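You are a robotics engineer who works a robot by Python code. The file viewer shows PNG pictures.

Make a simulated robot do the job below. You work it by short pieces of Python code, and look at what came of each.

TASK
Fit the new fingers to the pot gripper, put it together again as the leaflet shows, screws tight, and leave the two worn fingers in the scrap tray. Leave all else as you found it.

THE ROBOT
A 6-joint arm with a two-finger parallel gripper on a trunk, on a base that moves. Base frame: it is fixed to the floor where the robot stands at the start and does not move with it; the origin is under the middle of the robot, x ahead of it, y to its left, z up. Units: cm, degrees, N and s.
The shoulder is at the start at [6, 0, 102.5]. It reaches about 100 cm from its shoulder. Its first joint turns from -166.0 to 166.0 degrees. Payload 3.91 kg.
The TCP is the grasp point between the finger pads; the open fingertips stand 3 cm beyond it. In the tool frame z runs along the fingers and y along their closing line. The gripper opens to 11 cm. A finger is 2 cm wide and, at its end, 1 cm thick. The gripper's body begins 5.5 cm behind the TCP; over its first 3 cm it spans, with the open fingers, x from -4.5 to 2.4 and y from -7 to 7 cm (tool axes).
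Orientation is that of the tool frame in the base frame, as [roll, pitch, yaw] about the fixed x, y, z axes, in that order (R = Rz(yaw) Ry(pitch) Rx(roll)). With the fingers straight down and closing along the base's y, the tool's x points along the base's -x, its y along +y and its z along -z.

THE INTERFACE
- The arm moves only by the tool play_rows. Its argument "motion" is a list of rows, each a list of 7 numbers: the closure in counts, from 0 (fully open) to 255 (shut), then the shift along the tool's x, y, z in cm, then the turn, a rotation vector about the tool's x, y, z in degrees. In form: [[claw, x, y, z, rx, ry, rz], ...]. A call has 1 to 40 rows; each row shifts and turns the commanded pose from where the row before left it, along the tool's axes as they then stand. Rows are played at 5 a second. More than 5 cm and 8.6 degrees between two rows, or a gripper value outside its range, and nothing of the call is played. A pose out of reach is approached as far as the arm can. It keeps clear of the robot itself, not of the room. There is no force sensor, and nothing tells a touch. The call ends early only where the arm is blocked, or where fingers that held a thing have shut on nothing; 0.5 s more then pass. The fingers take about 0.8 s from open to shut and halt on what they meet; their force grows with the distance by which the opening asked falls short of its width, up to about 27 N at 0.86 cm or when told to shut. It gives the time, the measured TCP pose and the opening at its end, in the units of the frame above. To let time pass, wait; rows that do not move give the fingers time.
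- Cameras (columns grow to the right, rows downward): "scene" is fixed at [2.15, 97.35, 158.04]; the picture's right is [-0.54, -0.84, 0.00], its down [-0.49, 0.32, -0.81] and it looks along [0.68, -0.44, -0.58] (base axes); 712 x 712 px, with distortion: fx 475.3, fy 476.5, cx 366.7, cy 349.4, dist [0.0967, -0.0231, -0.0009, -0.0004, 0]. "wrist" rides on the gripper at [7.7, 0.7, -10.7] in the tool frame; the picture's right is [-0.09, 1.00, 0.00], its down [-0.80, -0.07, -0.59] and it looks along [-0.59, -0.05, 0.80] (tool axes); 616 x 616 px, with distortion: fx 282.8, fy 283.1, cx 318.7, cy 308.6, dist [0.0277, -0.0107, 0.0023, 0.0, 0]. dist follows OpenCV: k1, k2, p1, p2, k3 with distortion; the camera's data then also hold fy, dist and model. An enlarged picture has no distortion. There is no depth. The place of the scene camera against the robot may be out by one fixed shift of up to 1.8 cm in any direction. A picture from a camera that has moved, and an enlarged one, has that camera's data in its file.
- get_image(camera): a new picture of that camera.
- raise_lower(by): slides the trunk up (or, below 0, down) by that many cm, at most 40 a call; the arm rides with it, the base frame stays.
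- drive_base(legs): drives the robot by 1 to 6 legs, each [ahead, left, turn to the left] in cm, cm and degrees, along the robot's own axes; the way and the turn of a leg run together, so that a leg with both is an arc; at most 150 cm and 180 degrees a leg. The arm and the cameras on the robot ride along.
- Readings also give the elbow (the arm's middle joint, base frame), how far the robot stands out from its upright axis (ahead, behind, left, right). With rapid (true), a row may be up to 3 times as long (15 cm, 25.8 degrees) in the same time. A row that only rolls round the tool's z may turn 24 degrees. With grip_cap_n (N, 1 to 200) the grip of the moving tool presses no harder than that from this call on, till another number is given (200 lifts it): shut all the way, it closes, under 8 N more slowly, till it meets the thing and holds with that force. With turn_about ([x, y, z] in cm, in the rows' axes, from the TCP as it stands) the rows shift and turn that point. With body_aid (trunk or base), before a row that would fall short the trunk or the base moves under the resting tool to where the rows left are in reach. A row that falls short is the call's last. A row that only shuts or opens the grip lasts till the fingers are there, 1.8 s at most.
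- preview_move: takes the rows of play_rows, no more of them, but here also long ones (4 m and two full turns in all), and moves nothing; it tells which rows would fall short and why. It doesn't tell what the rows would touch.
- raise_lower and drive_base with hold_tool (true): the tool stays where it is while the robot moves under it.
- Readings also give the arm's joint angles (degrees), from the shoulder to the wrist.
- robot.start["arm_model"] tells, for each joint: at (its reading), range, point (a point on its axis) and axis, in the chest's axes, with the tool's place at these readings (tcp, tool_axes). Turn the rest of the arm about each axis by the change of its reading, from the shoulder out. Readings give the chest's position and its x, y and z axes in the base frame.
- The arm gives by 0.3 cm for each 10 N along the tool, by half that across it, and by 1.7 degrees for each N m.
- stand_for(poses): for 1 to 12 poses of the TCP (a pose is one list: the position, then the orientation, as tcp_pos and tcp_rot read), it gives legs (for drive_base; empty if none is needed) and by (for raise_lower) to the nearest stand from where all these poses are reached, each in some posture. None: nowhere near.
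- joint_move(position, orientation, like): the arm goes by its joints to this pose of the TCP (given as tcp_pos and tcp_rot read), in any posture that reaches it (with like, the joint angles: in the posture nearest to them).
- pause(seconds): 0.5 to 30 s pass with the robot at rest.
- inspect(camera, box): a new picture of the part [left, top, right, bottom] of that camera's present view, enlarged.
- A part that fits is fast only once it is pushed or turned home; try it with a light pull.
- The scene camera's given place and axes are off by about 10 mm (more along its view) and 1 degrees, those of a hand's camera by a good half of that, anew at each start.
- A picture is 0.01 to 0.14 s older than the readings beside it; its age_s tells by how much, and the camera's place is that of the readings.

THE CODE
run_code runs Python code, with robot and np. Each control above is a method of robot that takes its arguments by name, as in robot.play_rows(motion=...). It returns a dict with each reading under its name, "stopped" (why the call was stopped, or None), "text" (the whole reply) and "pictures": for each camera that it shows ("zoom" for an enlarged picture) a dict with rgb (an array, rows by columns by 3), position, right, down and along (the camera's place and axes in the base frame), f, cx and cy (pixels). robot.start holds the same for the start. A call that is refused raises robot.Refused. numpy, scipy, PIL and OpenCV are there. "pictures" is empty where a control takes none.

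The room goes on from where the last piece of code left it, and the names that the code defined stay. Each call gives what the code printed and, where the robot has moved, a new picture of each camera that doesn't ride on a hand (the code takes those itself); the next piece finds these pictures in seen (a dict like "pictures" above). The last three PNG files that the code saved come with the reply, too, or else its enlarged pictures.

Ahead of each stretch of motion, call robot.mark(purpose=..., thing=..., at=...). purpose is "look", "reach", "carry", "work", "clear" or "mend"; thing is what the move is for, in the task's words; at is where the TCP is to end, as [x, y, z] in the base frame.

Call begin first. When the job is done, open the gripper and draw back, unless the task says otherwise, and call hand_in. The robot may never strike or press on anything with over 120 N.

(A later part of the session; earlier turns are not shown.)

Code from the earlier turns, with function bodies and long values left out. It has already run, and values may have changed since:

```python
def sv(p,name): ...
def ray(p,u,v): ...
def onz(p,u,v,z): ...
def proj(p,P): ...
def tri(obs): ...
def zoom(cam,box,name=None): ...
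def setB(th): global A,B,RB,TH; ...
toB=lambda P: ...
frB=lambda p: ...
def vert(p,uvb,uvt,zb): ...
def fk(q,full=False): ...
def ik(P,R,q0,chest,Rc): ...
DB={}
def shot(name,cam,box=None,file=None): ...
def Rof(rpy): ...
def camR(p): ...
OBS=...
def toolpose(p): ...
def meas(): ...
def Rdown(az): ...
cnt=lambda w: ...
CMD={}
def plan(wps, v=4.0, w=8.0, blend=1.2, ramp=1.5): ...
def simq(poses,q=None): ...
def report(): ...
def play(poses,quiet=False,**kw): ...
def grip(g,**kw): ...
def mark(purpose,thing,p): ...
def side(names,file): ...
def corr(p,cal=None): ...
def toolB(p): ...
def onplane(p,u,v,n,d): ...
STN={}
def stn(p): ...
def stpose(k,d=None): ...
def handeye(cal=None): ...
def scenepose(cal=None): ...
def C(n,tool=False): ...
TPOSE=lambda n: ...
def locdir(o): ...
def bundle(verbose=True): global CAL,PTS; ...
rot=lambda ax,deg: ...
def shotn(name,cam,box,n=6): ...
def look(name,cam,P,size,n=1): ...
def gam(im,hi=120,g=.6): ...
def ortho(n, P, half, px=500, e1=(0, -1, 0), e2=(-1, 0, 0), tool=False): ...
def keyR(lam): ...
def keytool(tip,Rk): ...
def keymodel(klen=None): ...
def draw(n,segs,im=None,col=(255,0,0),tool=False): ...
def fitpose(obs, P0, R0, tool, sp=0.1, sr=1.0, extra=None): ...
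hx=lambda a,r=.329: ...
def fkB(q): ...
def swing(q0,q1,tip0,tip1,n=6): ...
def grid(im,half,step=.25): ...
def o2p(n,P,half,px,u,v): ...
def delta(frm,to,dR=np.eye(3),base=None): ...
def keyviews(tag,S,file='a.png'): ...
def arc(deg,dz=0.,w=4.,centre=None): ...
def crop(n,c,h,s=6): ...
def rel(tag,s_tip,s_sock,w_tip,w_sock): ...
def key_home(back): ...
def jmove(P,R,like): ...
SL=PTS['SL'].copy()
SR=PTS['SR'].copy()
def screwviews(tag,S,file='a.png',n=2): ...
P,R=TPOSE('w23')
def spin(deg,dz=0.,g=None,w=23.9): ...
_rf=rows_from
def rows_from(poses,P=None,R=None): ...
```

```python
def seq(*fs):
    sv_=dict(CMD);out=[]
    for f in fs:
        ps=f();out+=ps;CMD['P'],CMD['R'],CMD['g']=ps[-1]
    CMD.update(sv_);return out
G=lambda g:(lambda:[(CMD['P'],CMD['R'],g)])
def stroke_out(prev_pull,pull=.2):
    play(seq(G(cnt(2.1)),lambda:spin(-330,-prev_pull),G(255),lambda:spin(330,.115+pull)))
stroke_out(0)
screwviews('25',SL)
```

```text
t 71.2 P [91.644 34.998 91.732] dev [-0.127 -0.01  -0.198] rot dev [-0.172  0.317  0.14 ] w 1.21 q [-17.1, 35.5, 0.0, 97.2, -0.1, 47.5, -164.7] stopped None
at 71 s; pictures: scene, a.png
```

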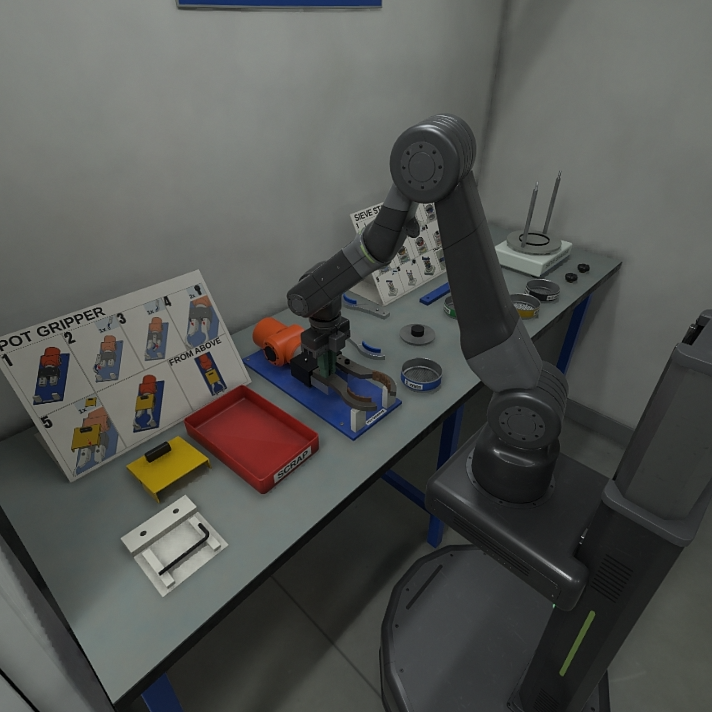

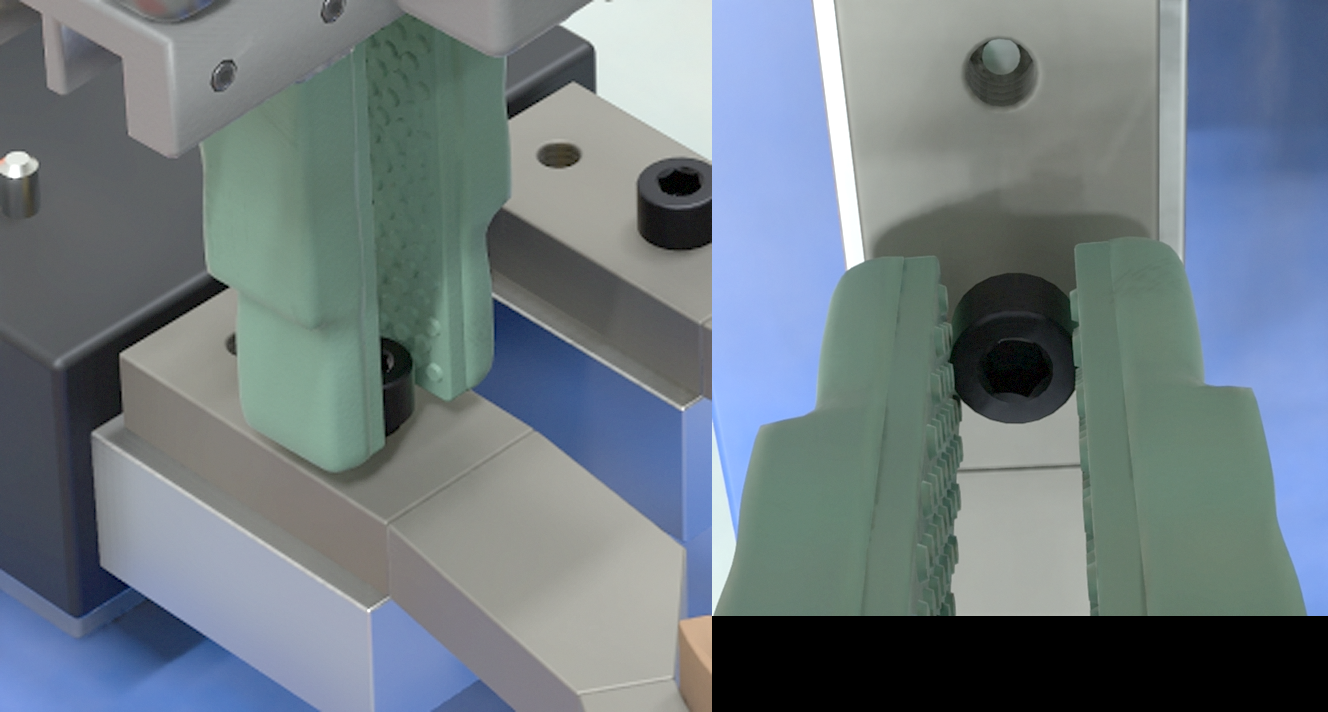

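```python
stroke_out(.28)
screwviews('26',SL)
```

```text
t 79.1 P [91.775 34.891 91.7  ] dev [ 0.004 -0.117 -0.265] rot dev [-0.229  0.083  0.08 ] w 1.2 q [-17.2, 35.4, 0.0, 97.4, -0.2, 47.2, -164.6] stopped None
at 79 s; pictures: scene, a.png
```

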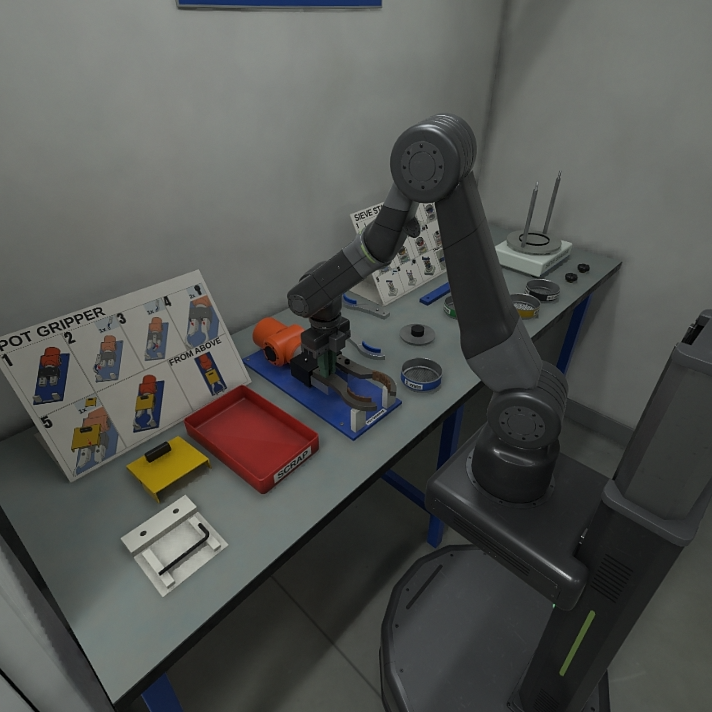

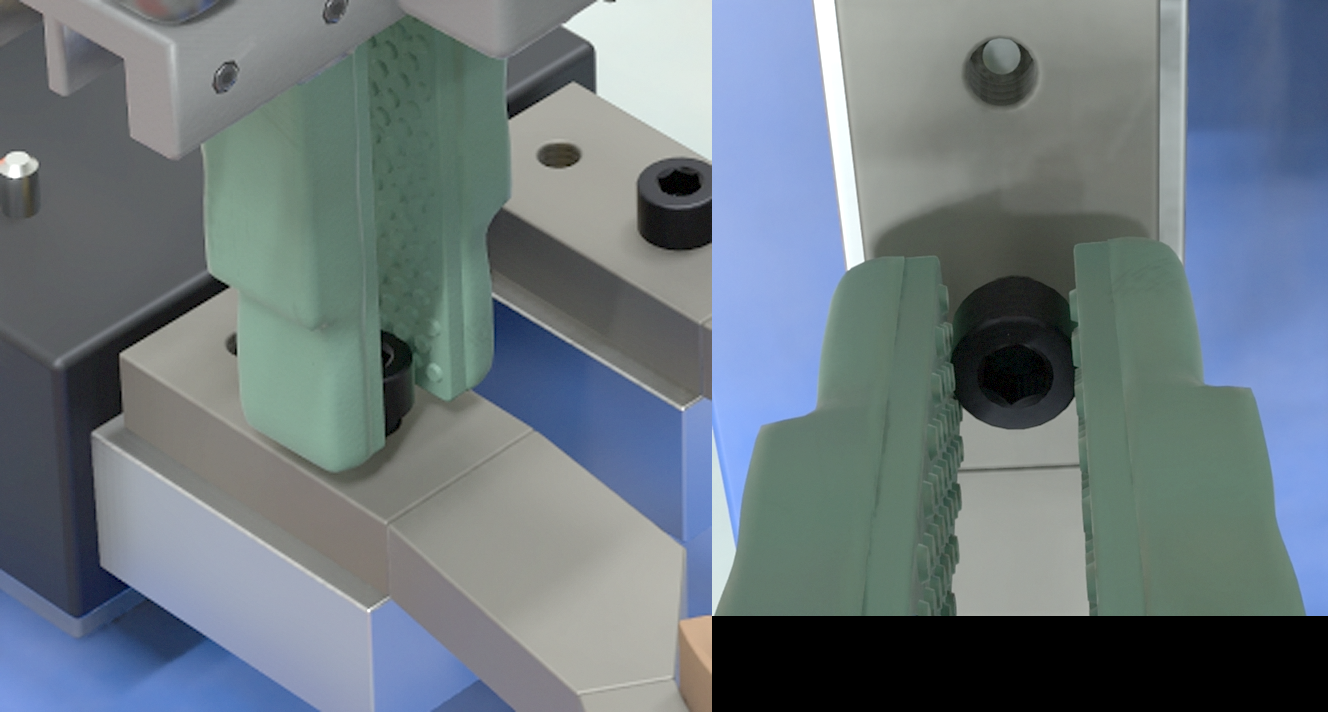

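```python
stroke_out(.2)
screwviews('27',SL)
```

```text
t 86.8 P [91.779 34.978 91.876] dev [ 0.008 -0.03  -0.204] rot dev [0.061 0.041 0.372] w 1.2 q [-17.1, 35.2, 0.0, 97.4, -0.1, 47.4, -165.0] stopped None
at 87 s; pictures: scene, a.png
```

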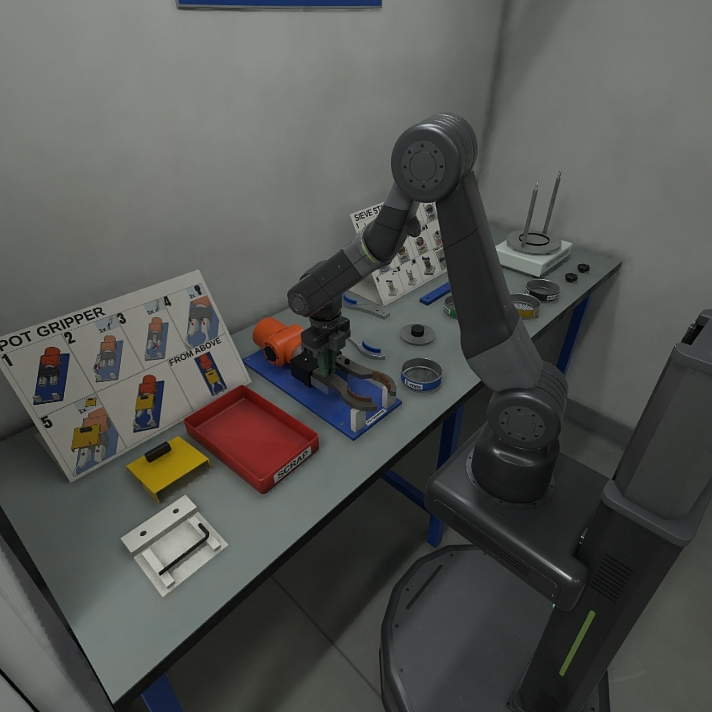

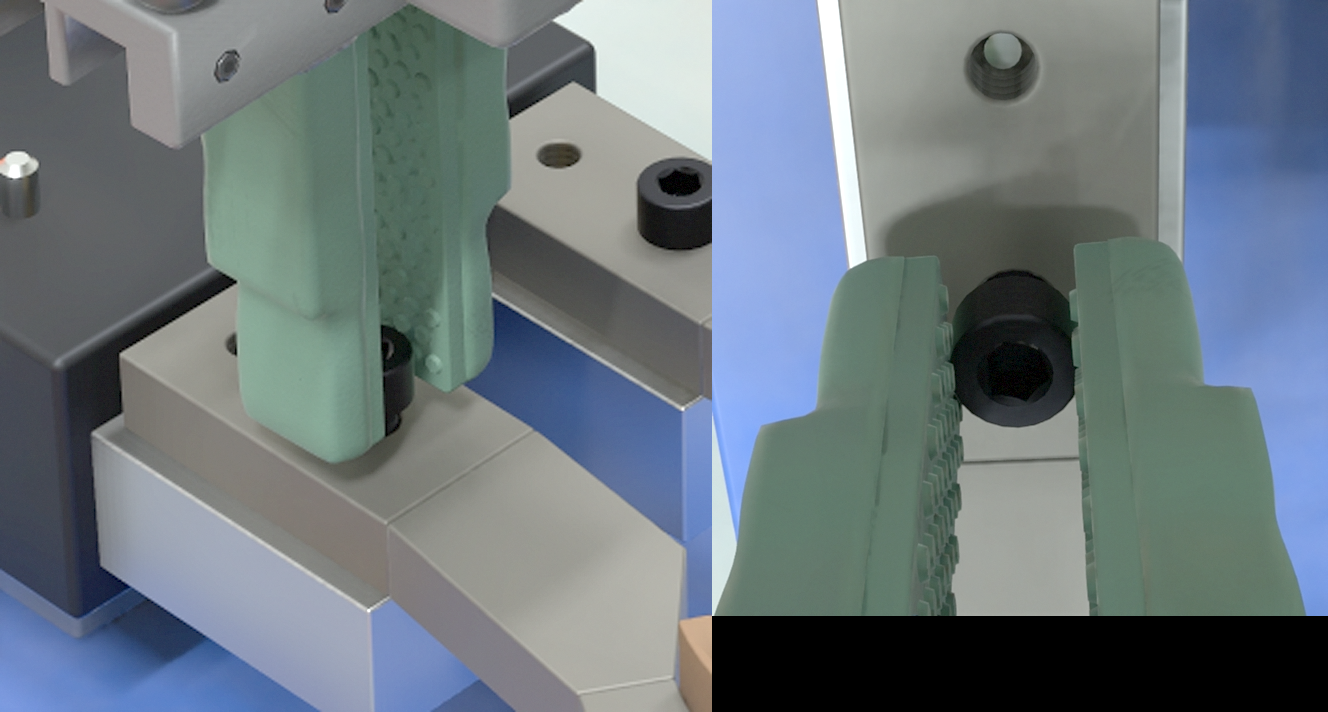

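```python
def topedge(n,col,r0=250,r1=380):
    g=DB[n]['f32'][r0:r1,col-2:col+3].mean(1);d=g[:,1]-g[:,2];i=np.argmax(d<3);return r0+i-1+(d[i-1]-3)/(d[i-1]-d[i])
stroke_out(.22)
screwviews('28',SL)
print([round(topedge('s%d'%i,392),1) for i in range(24,29)])
```

```text
t 94.5 P [91.706 35.056 91.806] dev [-0.064  0.048 -0.369] rot dev [-0.12  -0.098  0.271] w 1.2 q [-17.2, 35.2, 0.0, 97.4, -0.3, 47.2, -164.7] stopped None
[np.float64(345.3), np.float64(338.9), np.float64(333.6), np.float64(326.4), np.float64(321.6)]
at 94 s; pictures: scene, a.png
```

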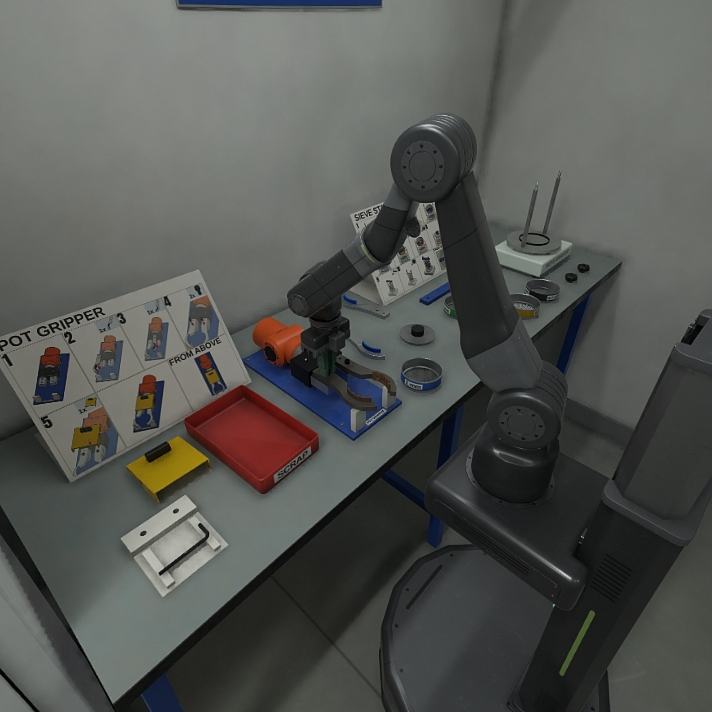

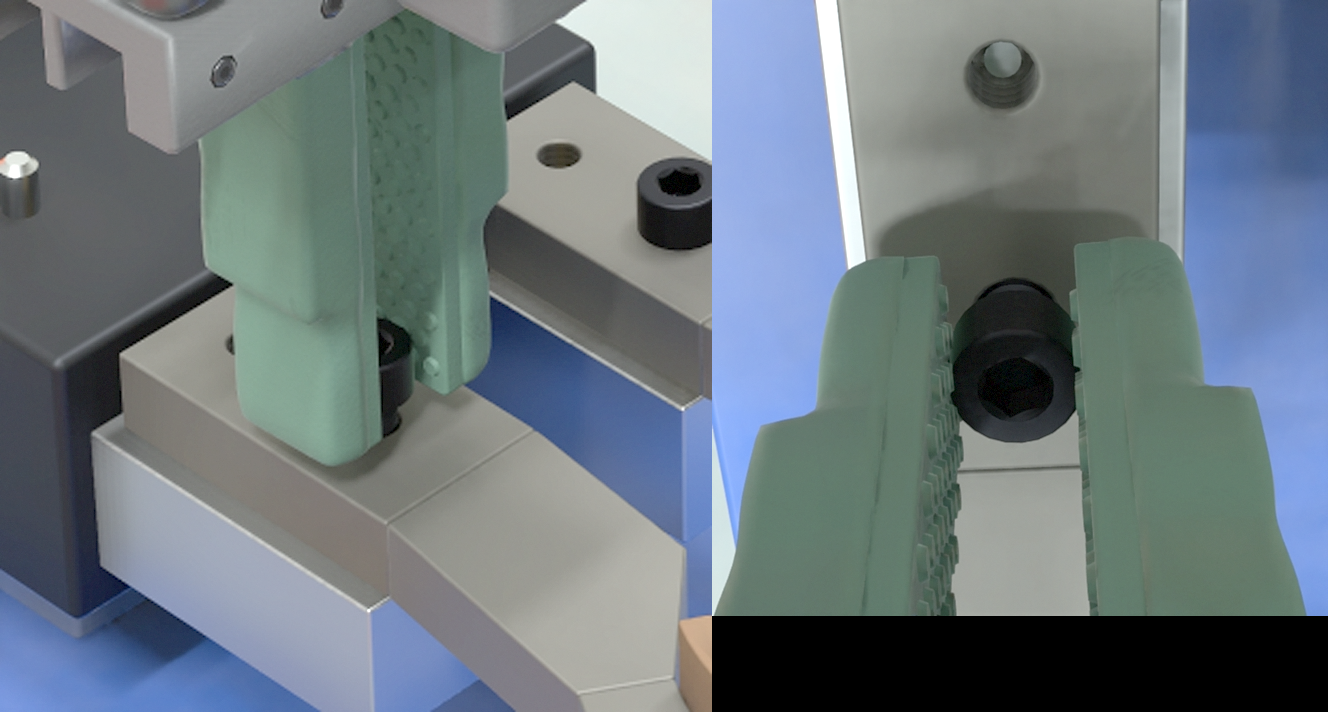

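```python
stroke_out(.2)
screwviews('29',SL)
print([round(topedge('s%d'%i,392),1) for i in range(24,30)])
```

```text
t 101.9 P [91.684 35.057 92.176] dev [-0.087  0.049 -0.114] rot dev [-0.27   0.134  0.019] w 1.2 q [-17.3, 34.9, 0.0, 97.2, -0.3, 47.9, -164.3] stopped None
[np.float64(345.3), np.float64(338.9), np.float64(333.6), np.float64(326.4), np.float64(321.6), np.float64(314.7)]
at 102 s; pictures: scene, a.png
```

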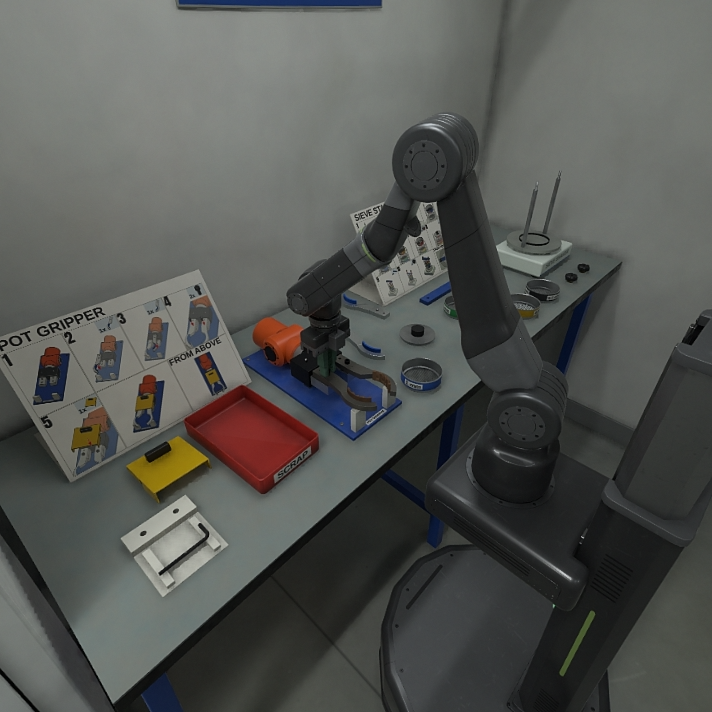

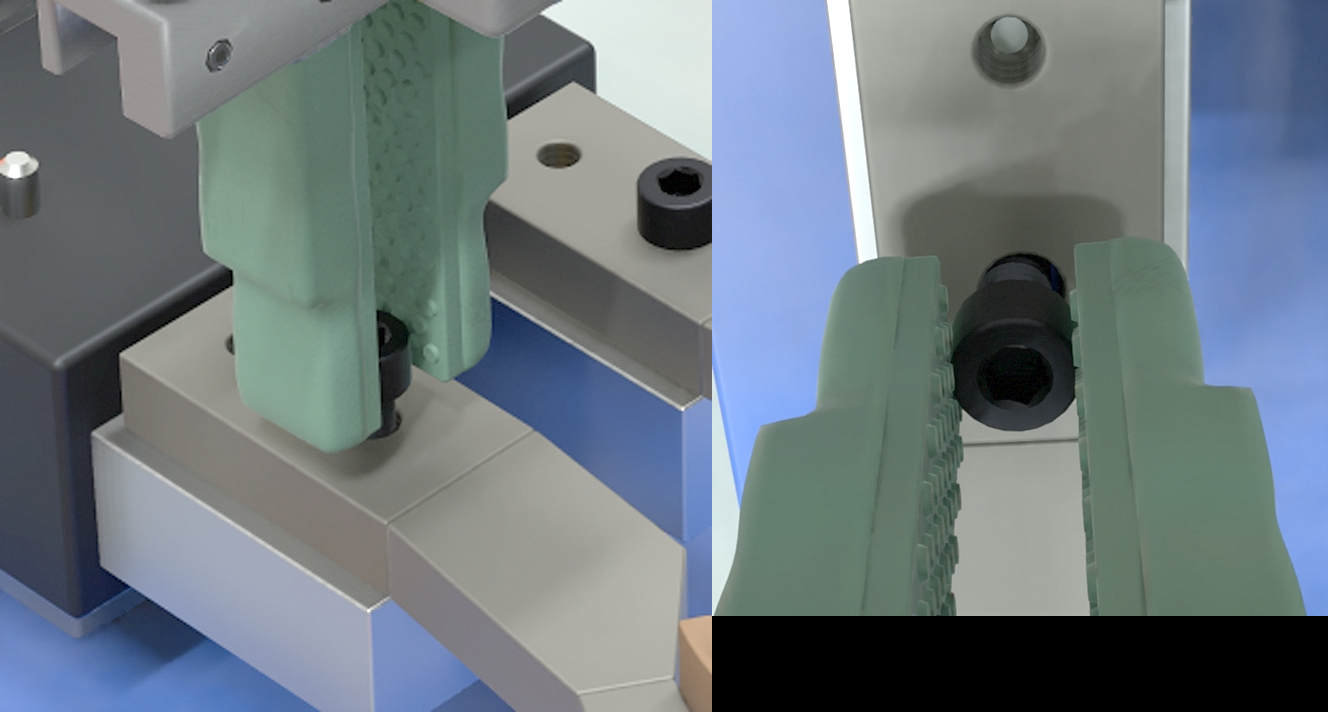

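```python
play(plan([(CMD['P']+[0,-.04,.4],None,None,.4)]))
screwviews('30',SL)
print([round(topedge('s%d'%i,392),1) for i in range(24,31)])
```

```text
t 102.7 P [91.737 34.985 92.632] dev [-0.034  0.017 -0.058] rot dev [-0.297  0.104 -0.26 ] w 1.2 q [-17.2, 34.6, 0.0, 97.0, -0.3, 48.5, -164.1] stopped None
[np.float64(345.3), np.float64(338.9), np.float64(333.6), np.float64(326.4), np.float64(321.6), np.float64(314.7), np.float64(295.2)]
at 103 s; pictures: scene, a.png
```

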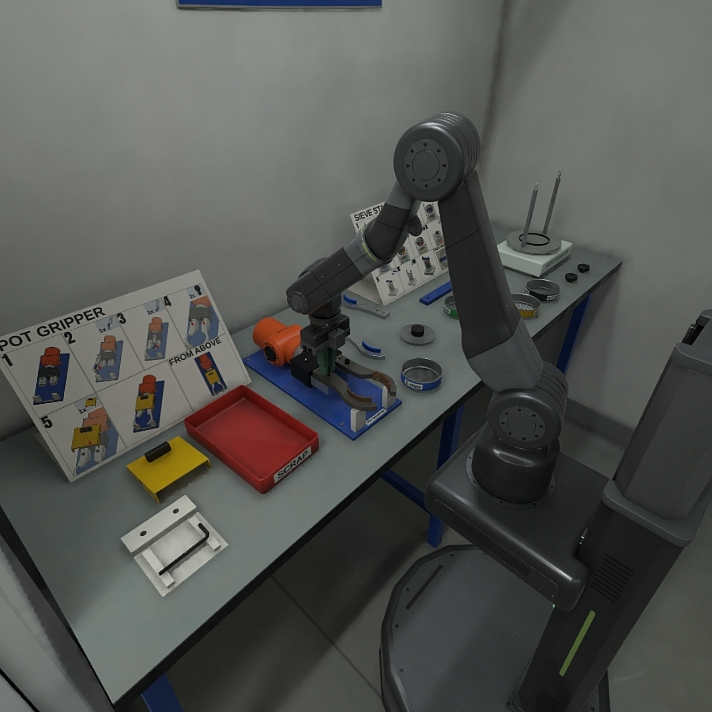

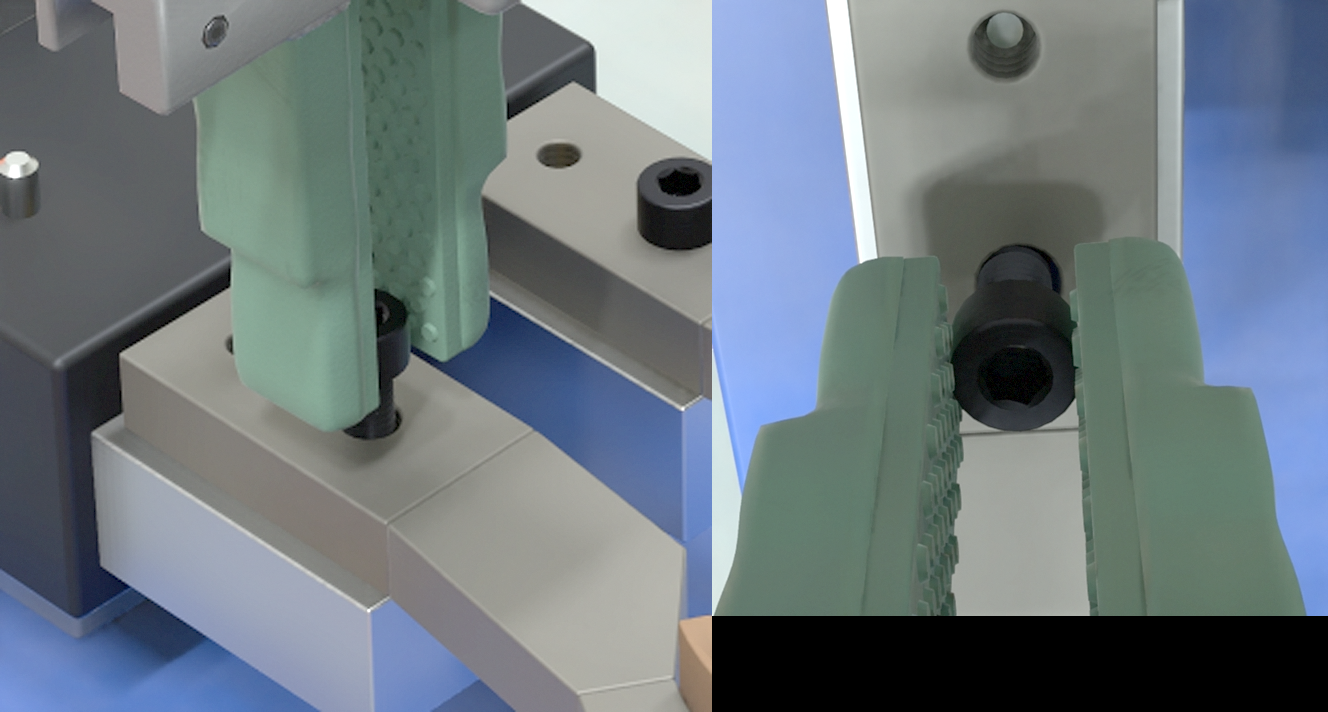

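```python
HL=PTS['holeL'].copy();HR=PTS['holeR'].copy();print(HL,HR)
mark('carry','left screw',HL+[0,0,3.4])
P0=CMD['P'].copy()
ps=plan([(P0+[0,0,1.6],None,None,1.0),(P0+[0,1,4],None,None,2.5),(HL+[0,-1,10],Rdown(270),None),(HL+[0.05,0.1,5.7],None,None,2)],v=4.7,w=20,blend=.9)
Q,e=simq(ps);print(len(ps),e,Q[-1])
play(ps)
screwviews('31',HL+[0,0,.7],n=3)
```

```text
[89.578 81.77  81.555] [89.528 75.774 81.563]
16 4.617458333413219e-10 [-57.362  63.663   0.     48.703   0.001  67.605 -32.446]
Traceback (most recent call last):
  File "code55", line 6, in <module>
    play(ps)
    ~~~~^^^^
  File "code11", line 49, in play
    ch=poses[i:i+40];r=robot.play_rows(motion=rows_from(ch),**kw)
                       ~~~~~~~~~~~~~~~^^^^^^^^^^^^^^^^^^^^^^^^^^^
Refused: row 5 steps farther than a row can; nothing moved
at 103 s; pictures: scene
```

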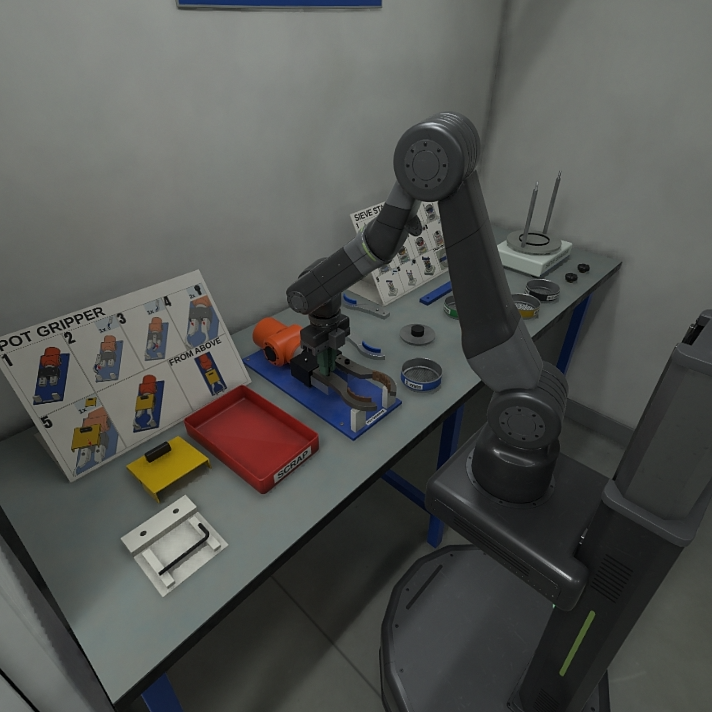

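```python
ps=plan([(P0+[0,0,1.6],None,None,1.0),(P0+[0,1,4],None,None,2.5),(HL+[0,-1,10],Rdown(270),None),(HL+[0.05,0.1,5.7],None,None,2)],v=4.7,w=8.4,blend=.9)
play(ps)
screwviews('31',HL+[0,0,.7],n=3)
```

```text
t 107.2 P [89.539 81.918 86.959] dev [-0.089  0.048 -0.296] rot dev [-0.078  0.058  0.014] w 1.2 q [-57.4, 63.4, 0.0, 49.1, 0.0, 67.5, -32.3] stopped None
at 107 s; pictures: scene, a.png
```

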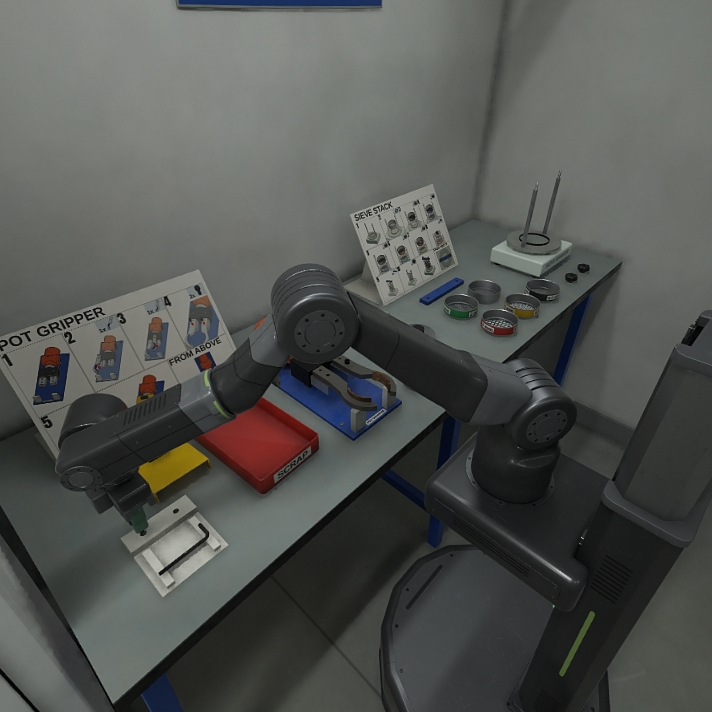

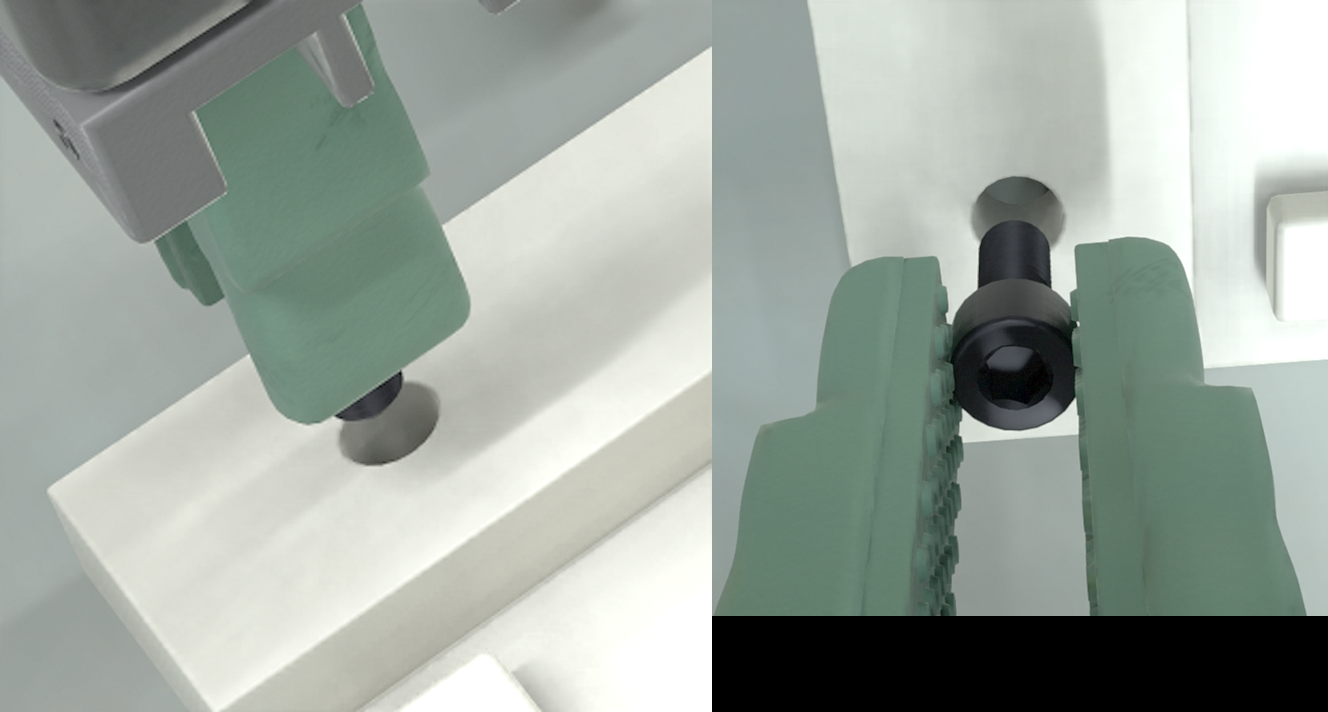

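```python
d=rel('31',(366,390),(390,423),(302,253),(307,215))
tp,_=tri([(C('s31',True),366,390),(C('w31',True),302,253)]);print('tip in tool',tp)
print('head top',onplane(C('w31',True),303,375,[1,0,0],tp[0]))
hb=onz(C('w31'),307,215,HL[2]);print('hole',hb,'bottom',onplane(C('w31'),305,204,[0,1,0],hb[1]+.54))
```

```text
tip-socket [0.053 0.105 0.682] [0.006, 0.006] [0.035, 0.035]
tip in tool [ 0.014 -0.026  4.791]
head top [ 0.014 -0.013  2.18 ]
hole [89.523 81.714 81.555] bottom [89.589 82.254 80.08 ]
at 107 s; pictures: none, as the robot has not moved
```

```python
P0=CMD['P'].copy()
play(plan([(P0+[-.05,-.1,-.6],None,None,.8),(P0+[-.05,-.1,-2.14],None,None,.7)],blend=.5))
PARK_L=(CMD['P'].copy(),CMD['R'].copy())
screwviews('32',HL+[0,0,.7],'a.png')
mark('clear','left screw',CMD['P']+[0,0,4])
grip(cnt(2.2))
screwviews('33',HL+[0,0,.7],'b.png')
```

```text
t 108.6 P [89.557 81.833 84.926] dev [-0.022  0.062 -0.189] rot dev [-0.173  0.086  0.026] w 1.2 q [-57.4, 65.0, 0.0, 49.6, -0.1, 65.5, -32.4] stopped None
t 109.3 P [89.539 81.832 84.916] dev [-0.039  0.062 -0.199] rot dev [-0.239  0.142  0.025] w 2.19 q [-57.4, 65.0, 0.0, 49.6, 0.0, 65.6, -32.4] stopped None
at 109 s; pictures: scene, a.png, b.png
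```

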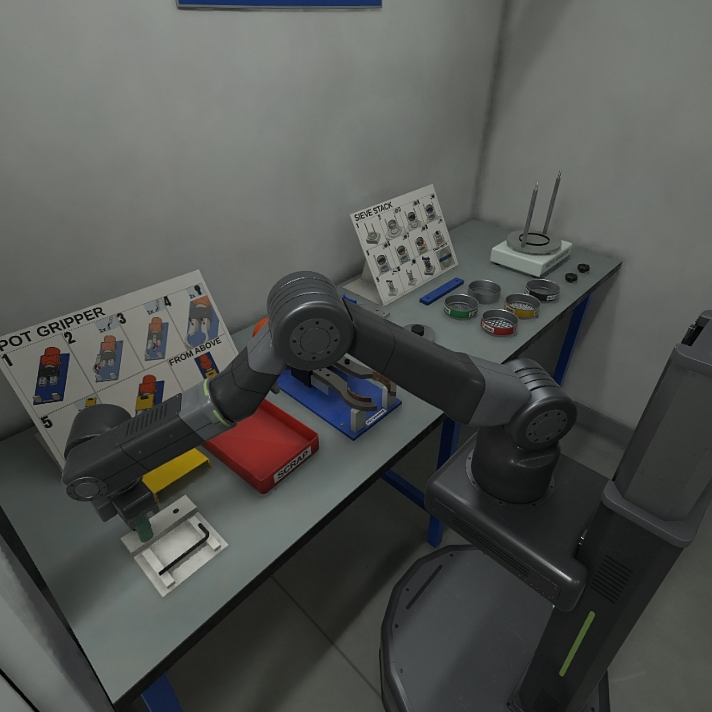

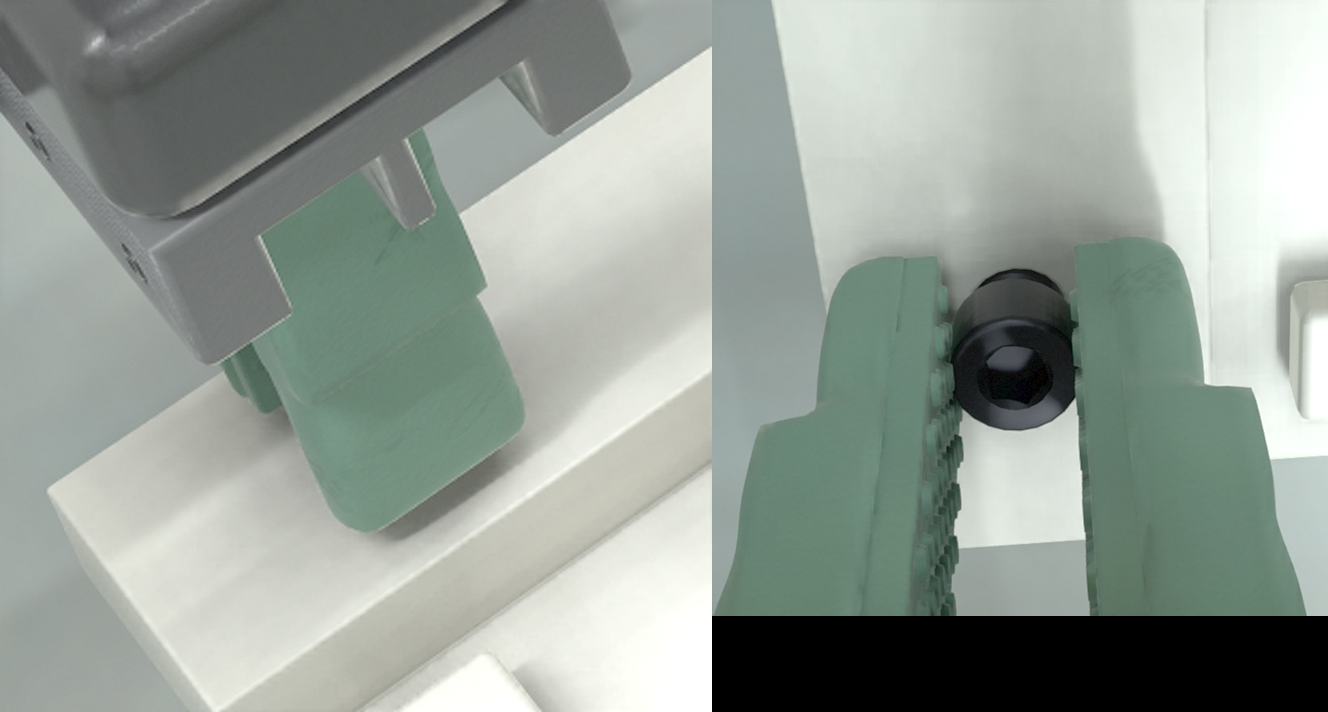

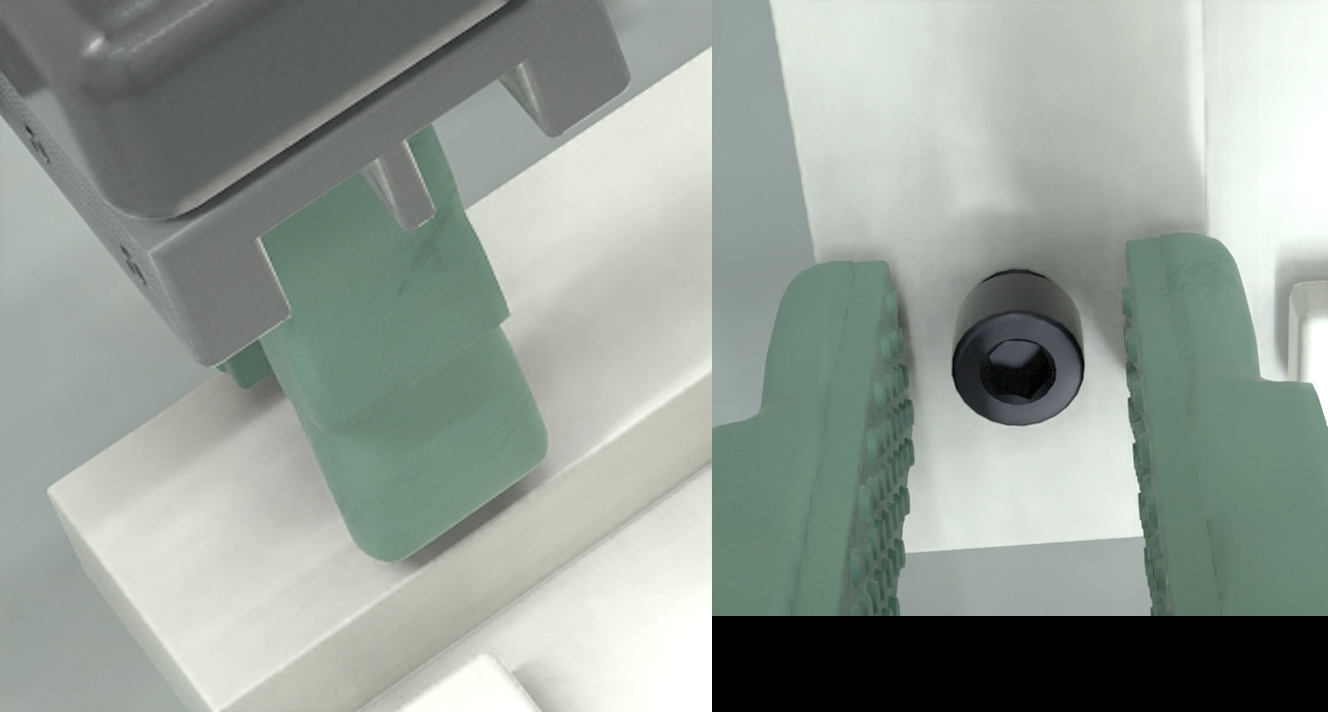

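```python
mark('reach','right screw',[SR[0],SR[1],91.5])
P0=CMD['P'].copy()
play(plan([(P0+[0,0,2],None,None,2),(P0+[0,-4,10],None,None,4.5)],blend=.8),quiet=True)
jmove([SR[0],SR[1],95.5],Rdown(23.6),[-9,30,0,95,0,55,165])
play(plan([([SR[0]+.03,SR[1]-.03,91.52],None,None,1.5)]))
screwviews('34',SR)
P,R=TPOSE('w34');print(P)
side([grid(gam(ortho('w34',[0,0,P[2]-PTS['SL2'][2]],.9,360,(0,1,0),(-1,0,0),True),60),.9)],'b.png')
```

```text
[[ -8.725  31.095   0.     96.379   0.133  52.507 165.241]] 2.2524894940679393e-14 lowest tip on the way 92.15545166382546
t 115.2 P [91.687 28.484 95.495] dev [-0.042 -0.122 -0.005] rot dev [ 0.024  0.124 -0.145] w 2.19 q [-8.8, 30.8, 0.0, 96.6, 0.0, 52.6, 165.5] stopped None
t 117.4 P [91.77  28.524 91.61 ] dev [ 0.011 -0.051  0.09 ] rot dev [-0.037  0.069 -0.043] w 2.19 q [-8.9, 35.2, 0.0, 98.2, 0.0, 46.5, 165.5] stopped None
[91.779 28.563 91.539]
at 117 s; pictures: scene, a.png, b.png
```

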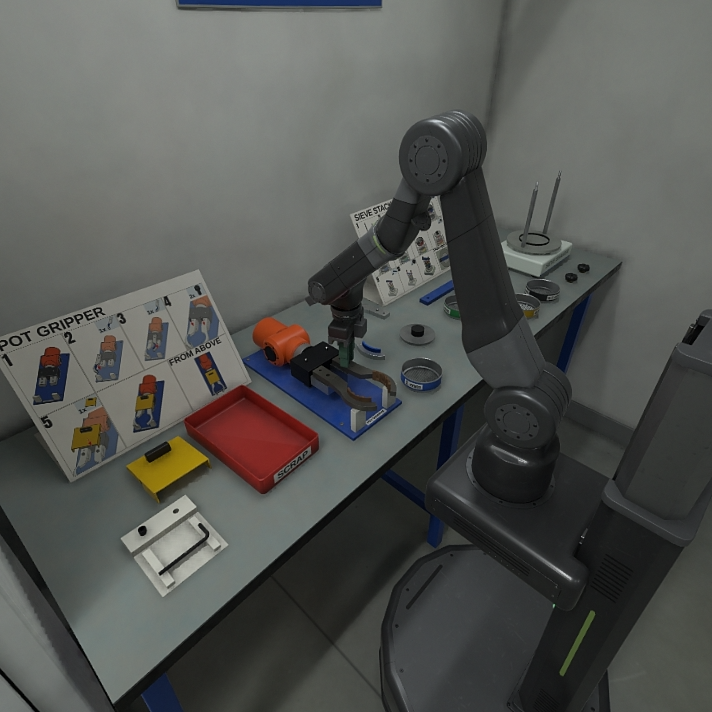

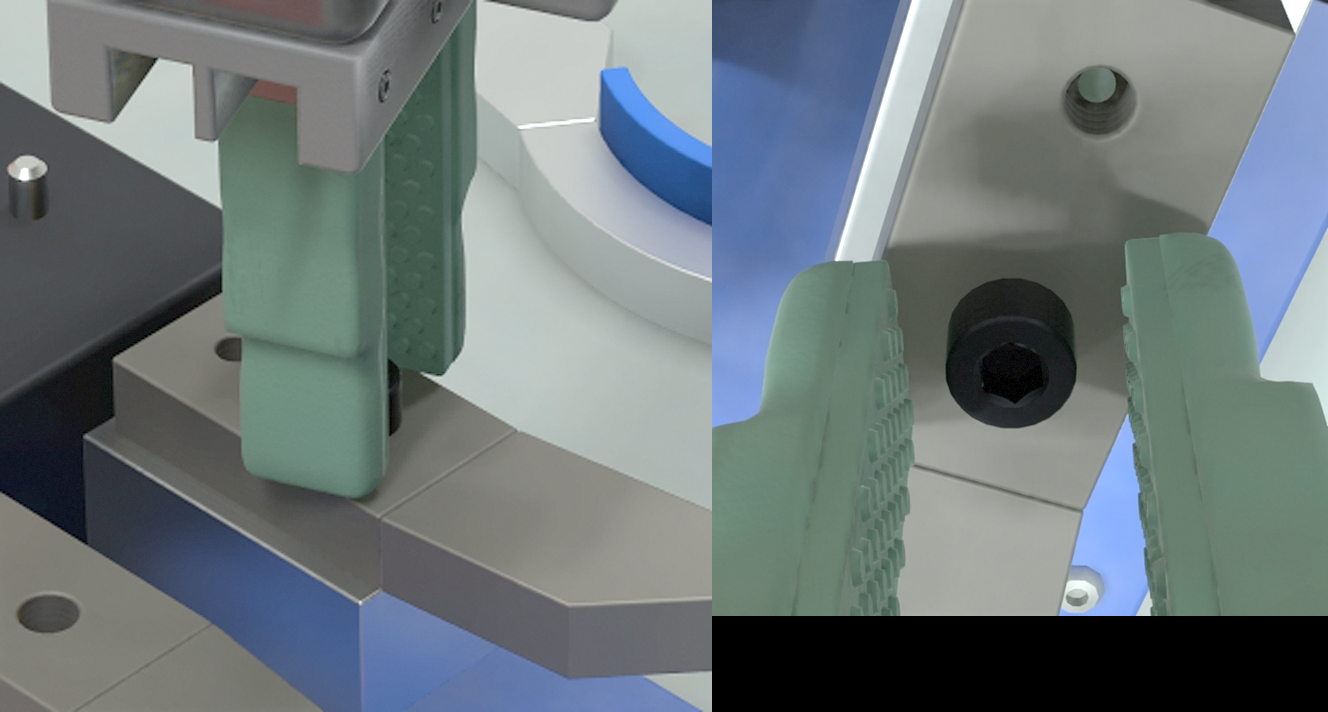

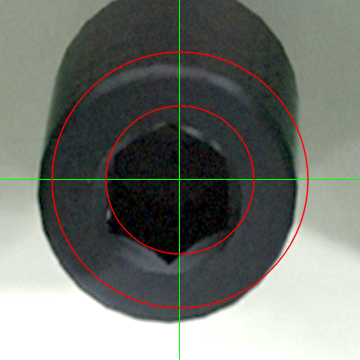

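```python
mark('work','right screw',CMD['P']+[0,0,.6])
P1=CMD['P']+CMD['R']@[-.03,-.04,0]
play(seq(lambda:[(P1,CMD['R'],CMD['g'])],G(255),lambda:spin(334,.115)))
for i in range(4):
    play(seq(G(cnt(2.1)),lambda:spin(-337,0,w=22.5),G(255),lambda:spin(337,.117+(.25 if i==3 else 0),w=22.5)))
    if i==2: screwviews('35',SR,'b.png')
screwviews('36',SR)
```

```text
t 121.5 P [91.809 28.557 91.695] dev [ 0.093 -0.043  0.06 ] rot dev [-0.189 -0.011 -0.006] w 1.15 q [-9.0, 35.0, 0.0, 98.5, -0.3, 46.4, -168.2] stopped None
t 129.3 P [91.82  28.504 91.762] dev [ 0.104 -0.096  0.01 ] rot dev [ 0.039 -0.066  0.236] w 1.21 q [-8.9, 34.8, 0.0, 98.4, 0.1, 46.7, -168.7] stopped None
t 137.4 P [91.626 28.612 91.843] dev [-0.09   0.012 -0.026] rot dev [-0.167 -0.034  0.346] w 1.2 q [-9.0, 34.7, 0.0, 98.4, -0.3, 46.8, -168.5] stopped None
t 145.5 P [91.665 28.528 92.035] dev [-0.051 -0.072  0.049] rot dev [-0.147  0.281  0.126] w 1.15 q [-9.0, 34.6, 0.0, 98.1, -0.2, 47.5, -168.4] stopped None
t 153.5 P [91.765 28.522 92.189] dev [ 0.049 -0.078 -0.164] rot dev [ 0.041 -0.014  0.343] w 1.27 q [-8.9, 34.2, 0.0, 98.3, -0.1, 47.3, -168.7] stopped None
at 154 s; pictures: scene, b.png, a.png
```

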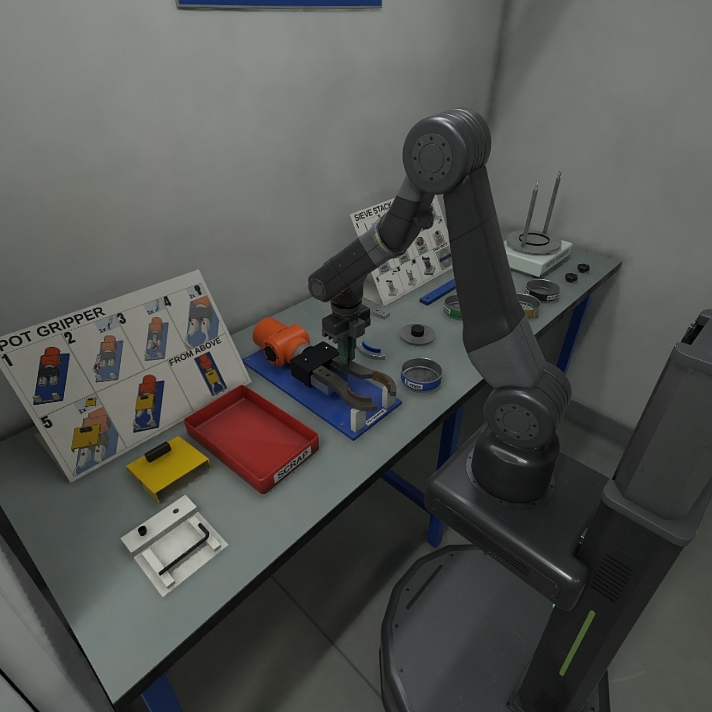

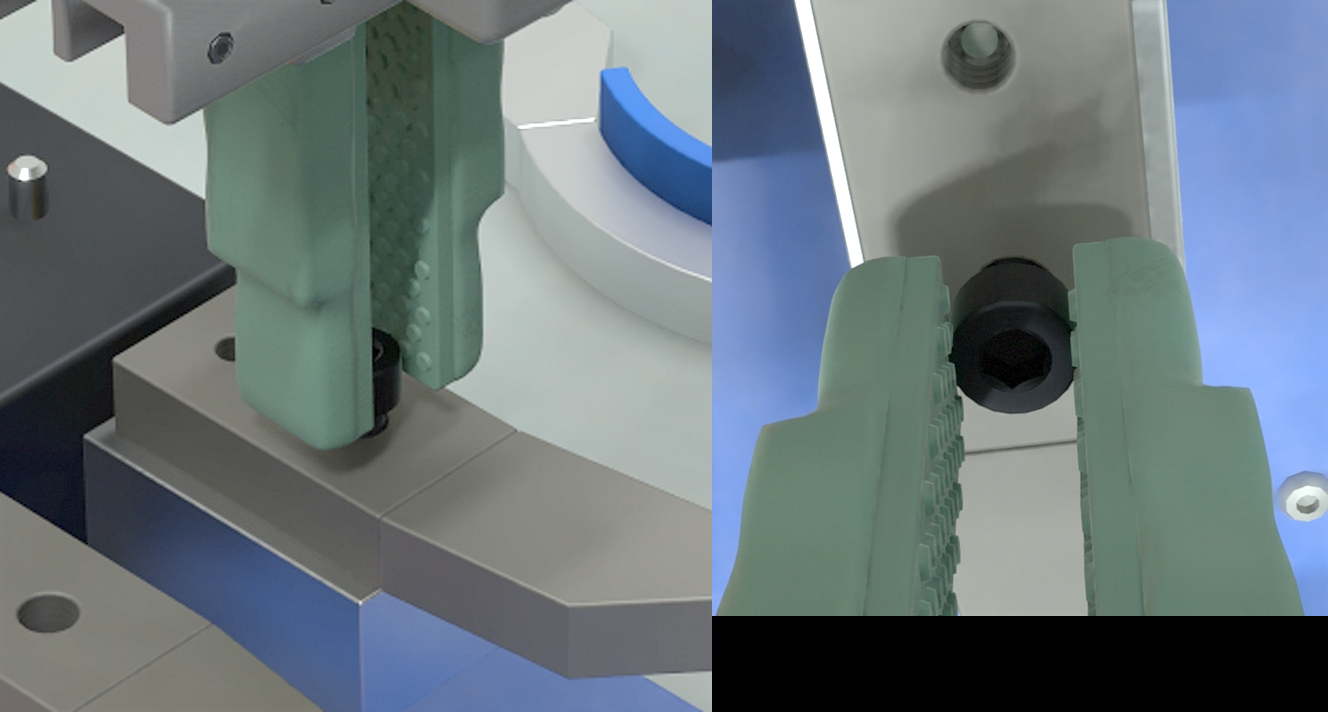

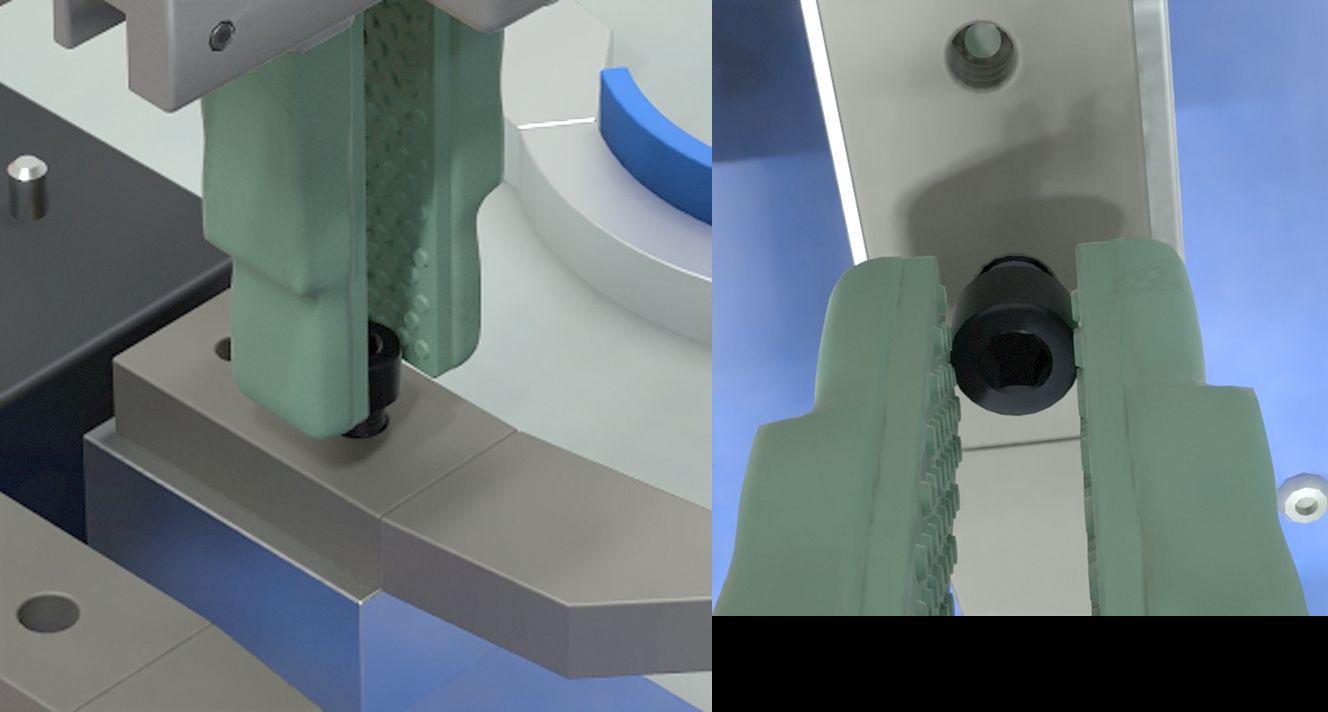

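```python
play(seq(G(cnt(2.1)),lambda:spin(-337,-.42,w=22.5),G(255),lambda:spin(305,.106+.2),lambda:plan([(CMD['P']+[0,0,.35],None,None,.4)])))
screwviews('37',SR)
```

```text
t 161.4 P [91.769 28.618 92.596] dev [0.054 0.018 0.007] rot dev [ 0.056  0.3   -0.292] w 1.16 q [-8.9, 34.0, 0.0, 97.8, 0.1, 48.3, -136.3] stopped None
at 161 s; pictures: scene, a.png
```

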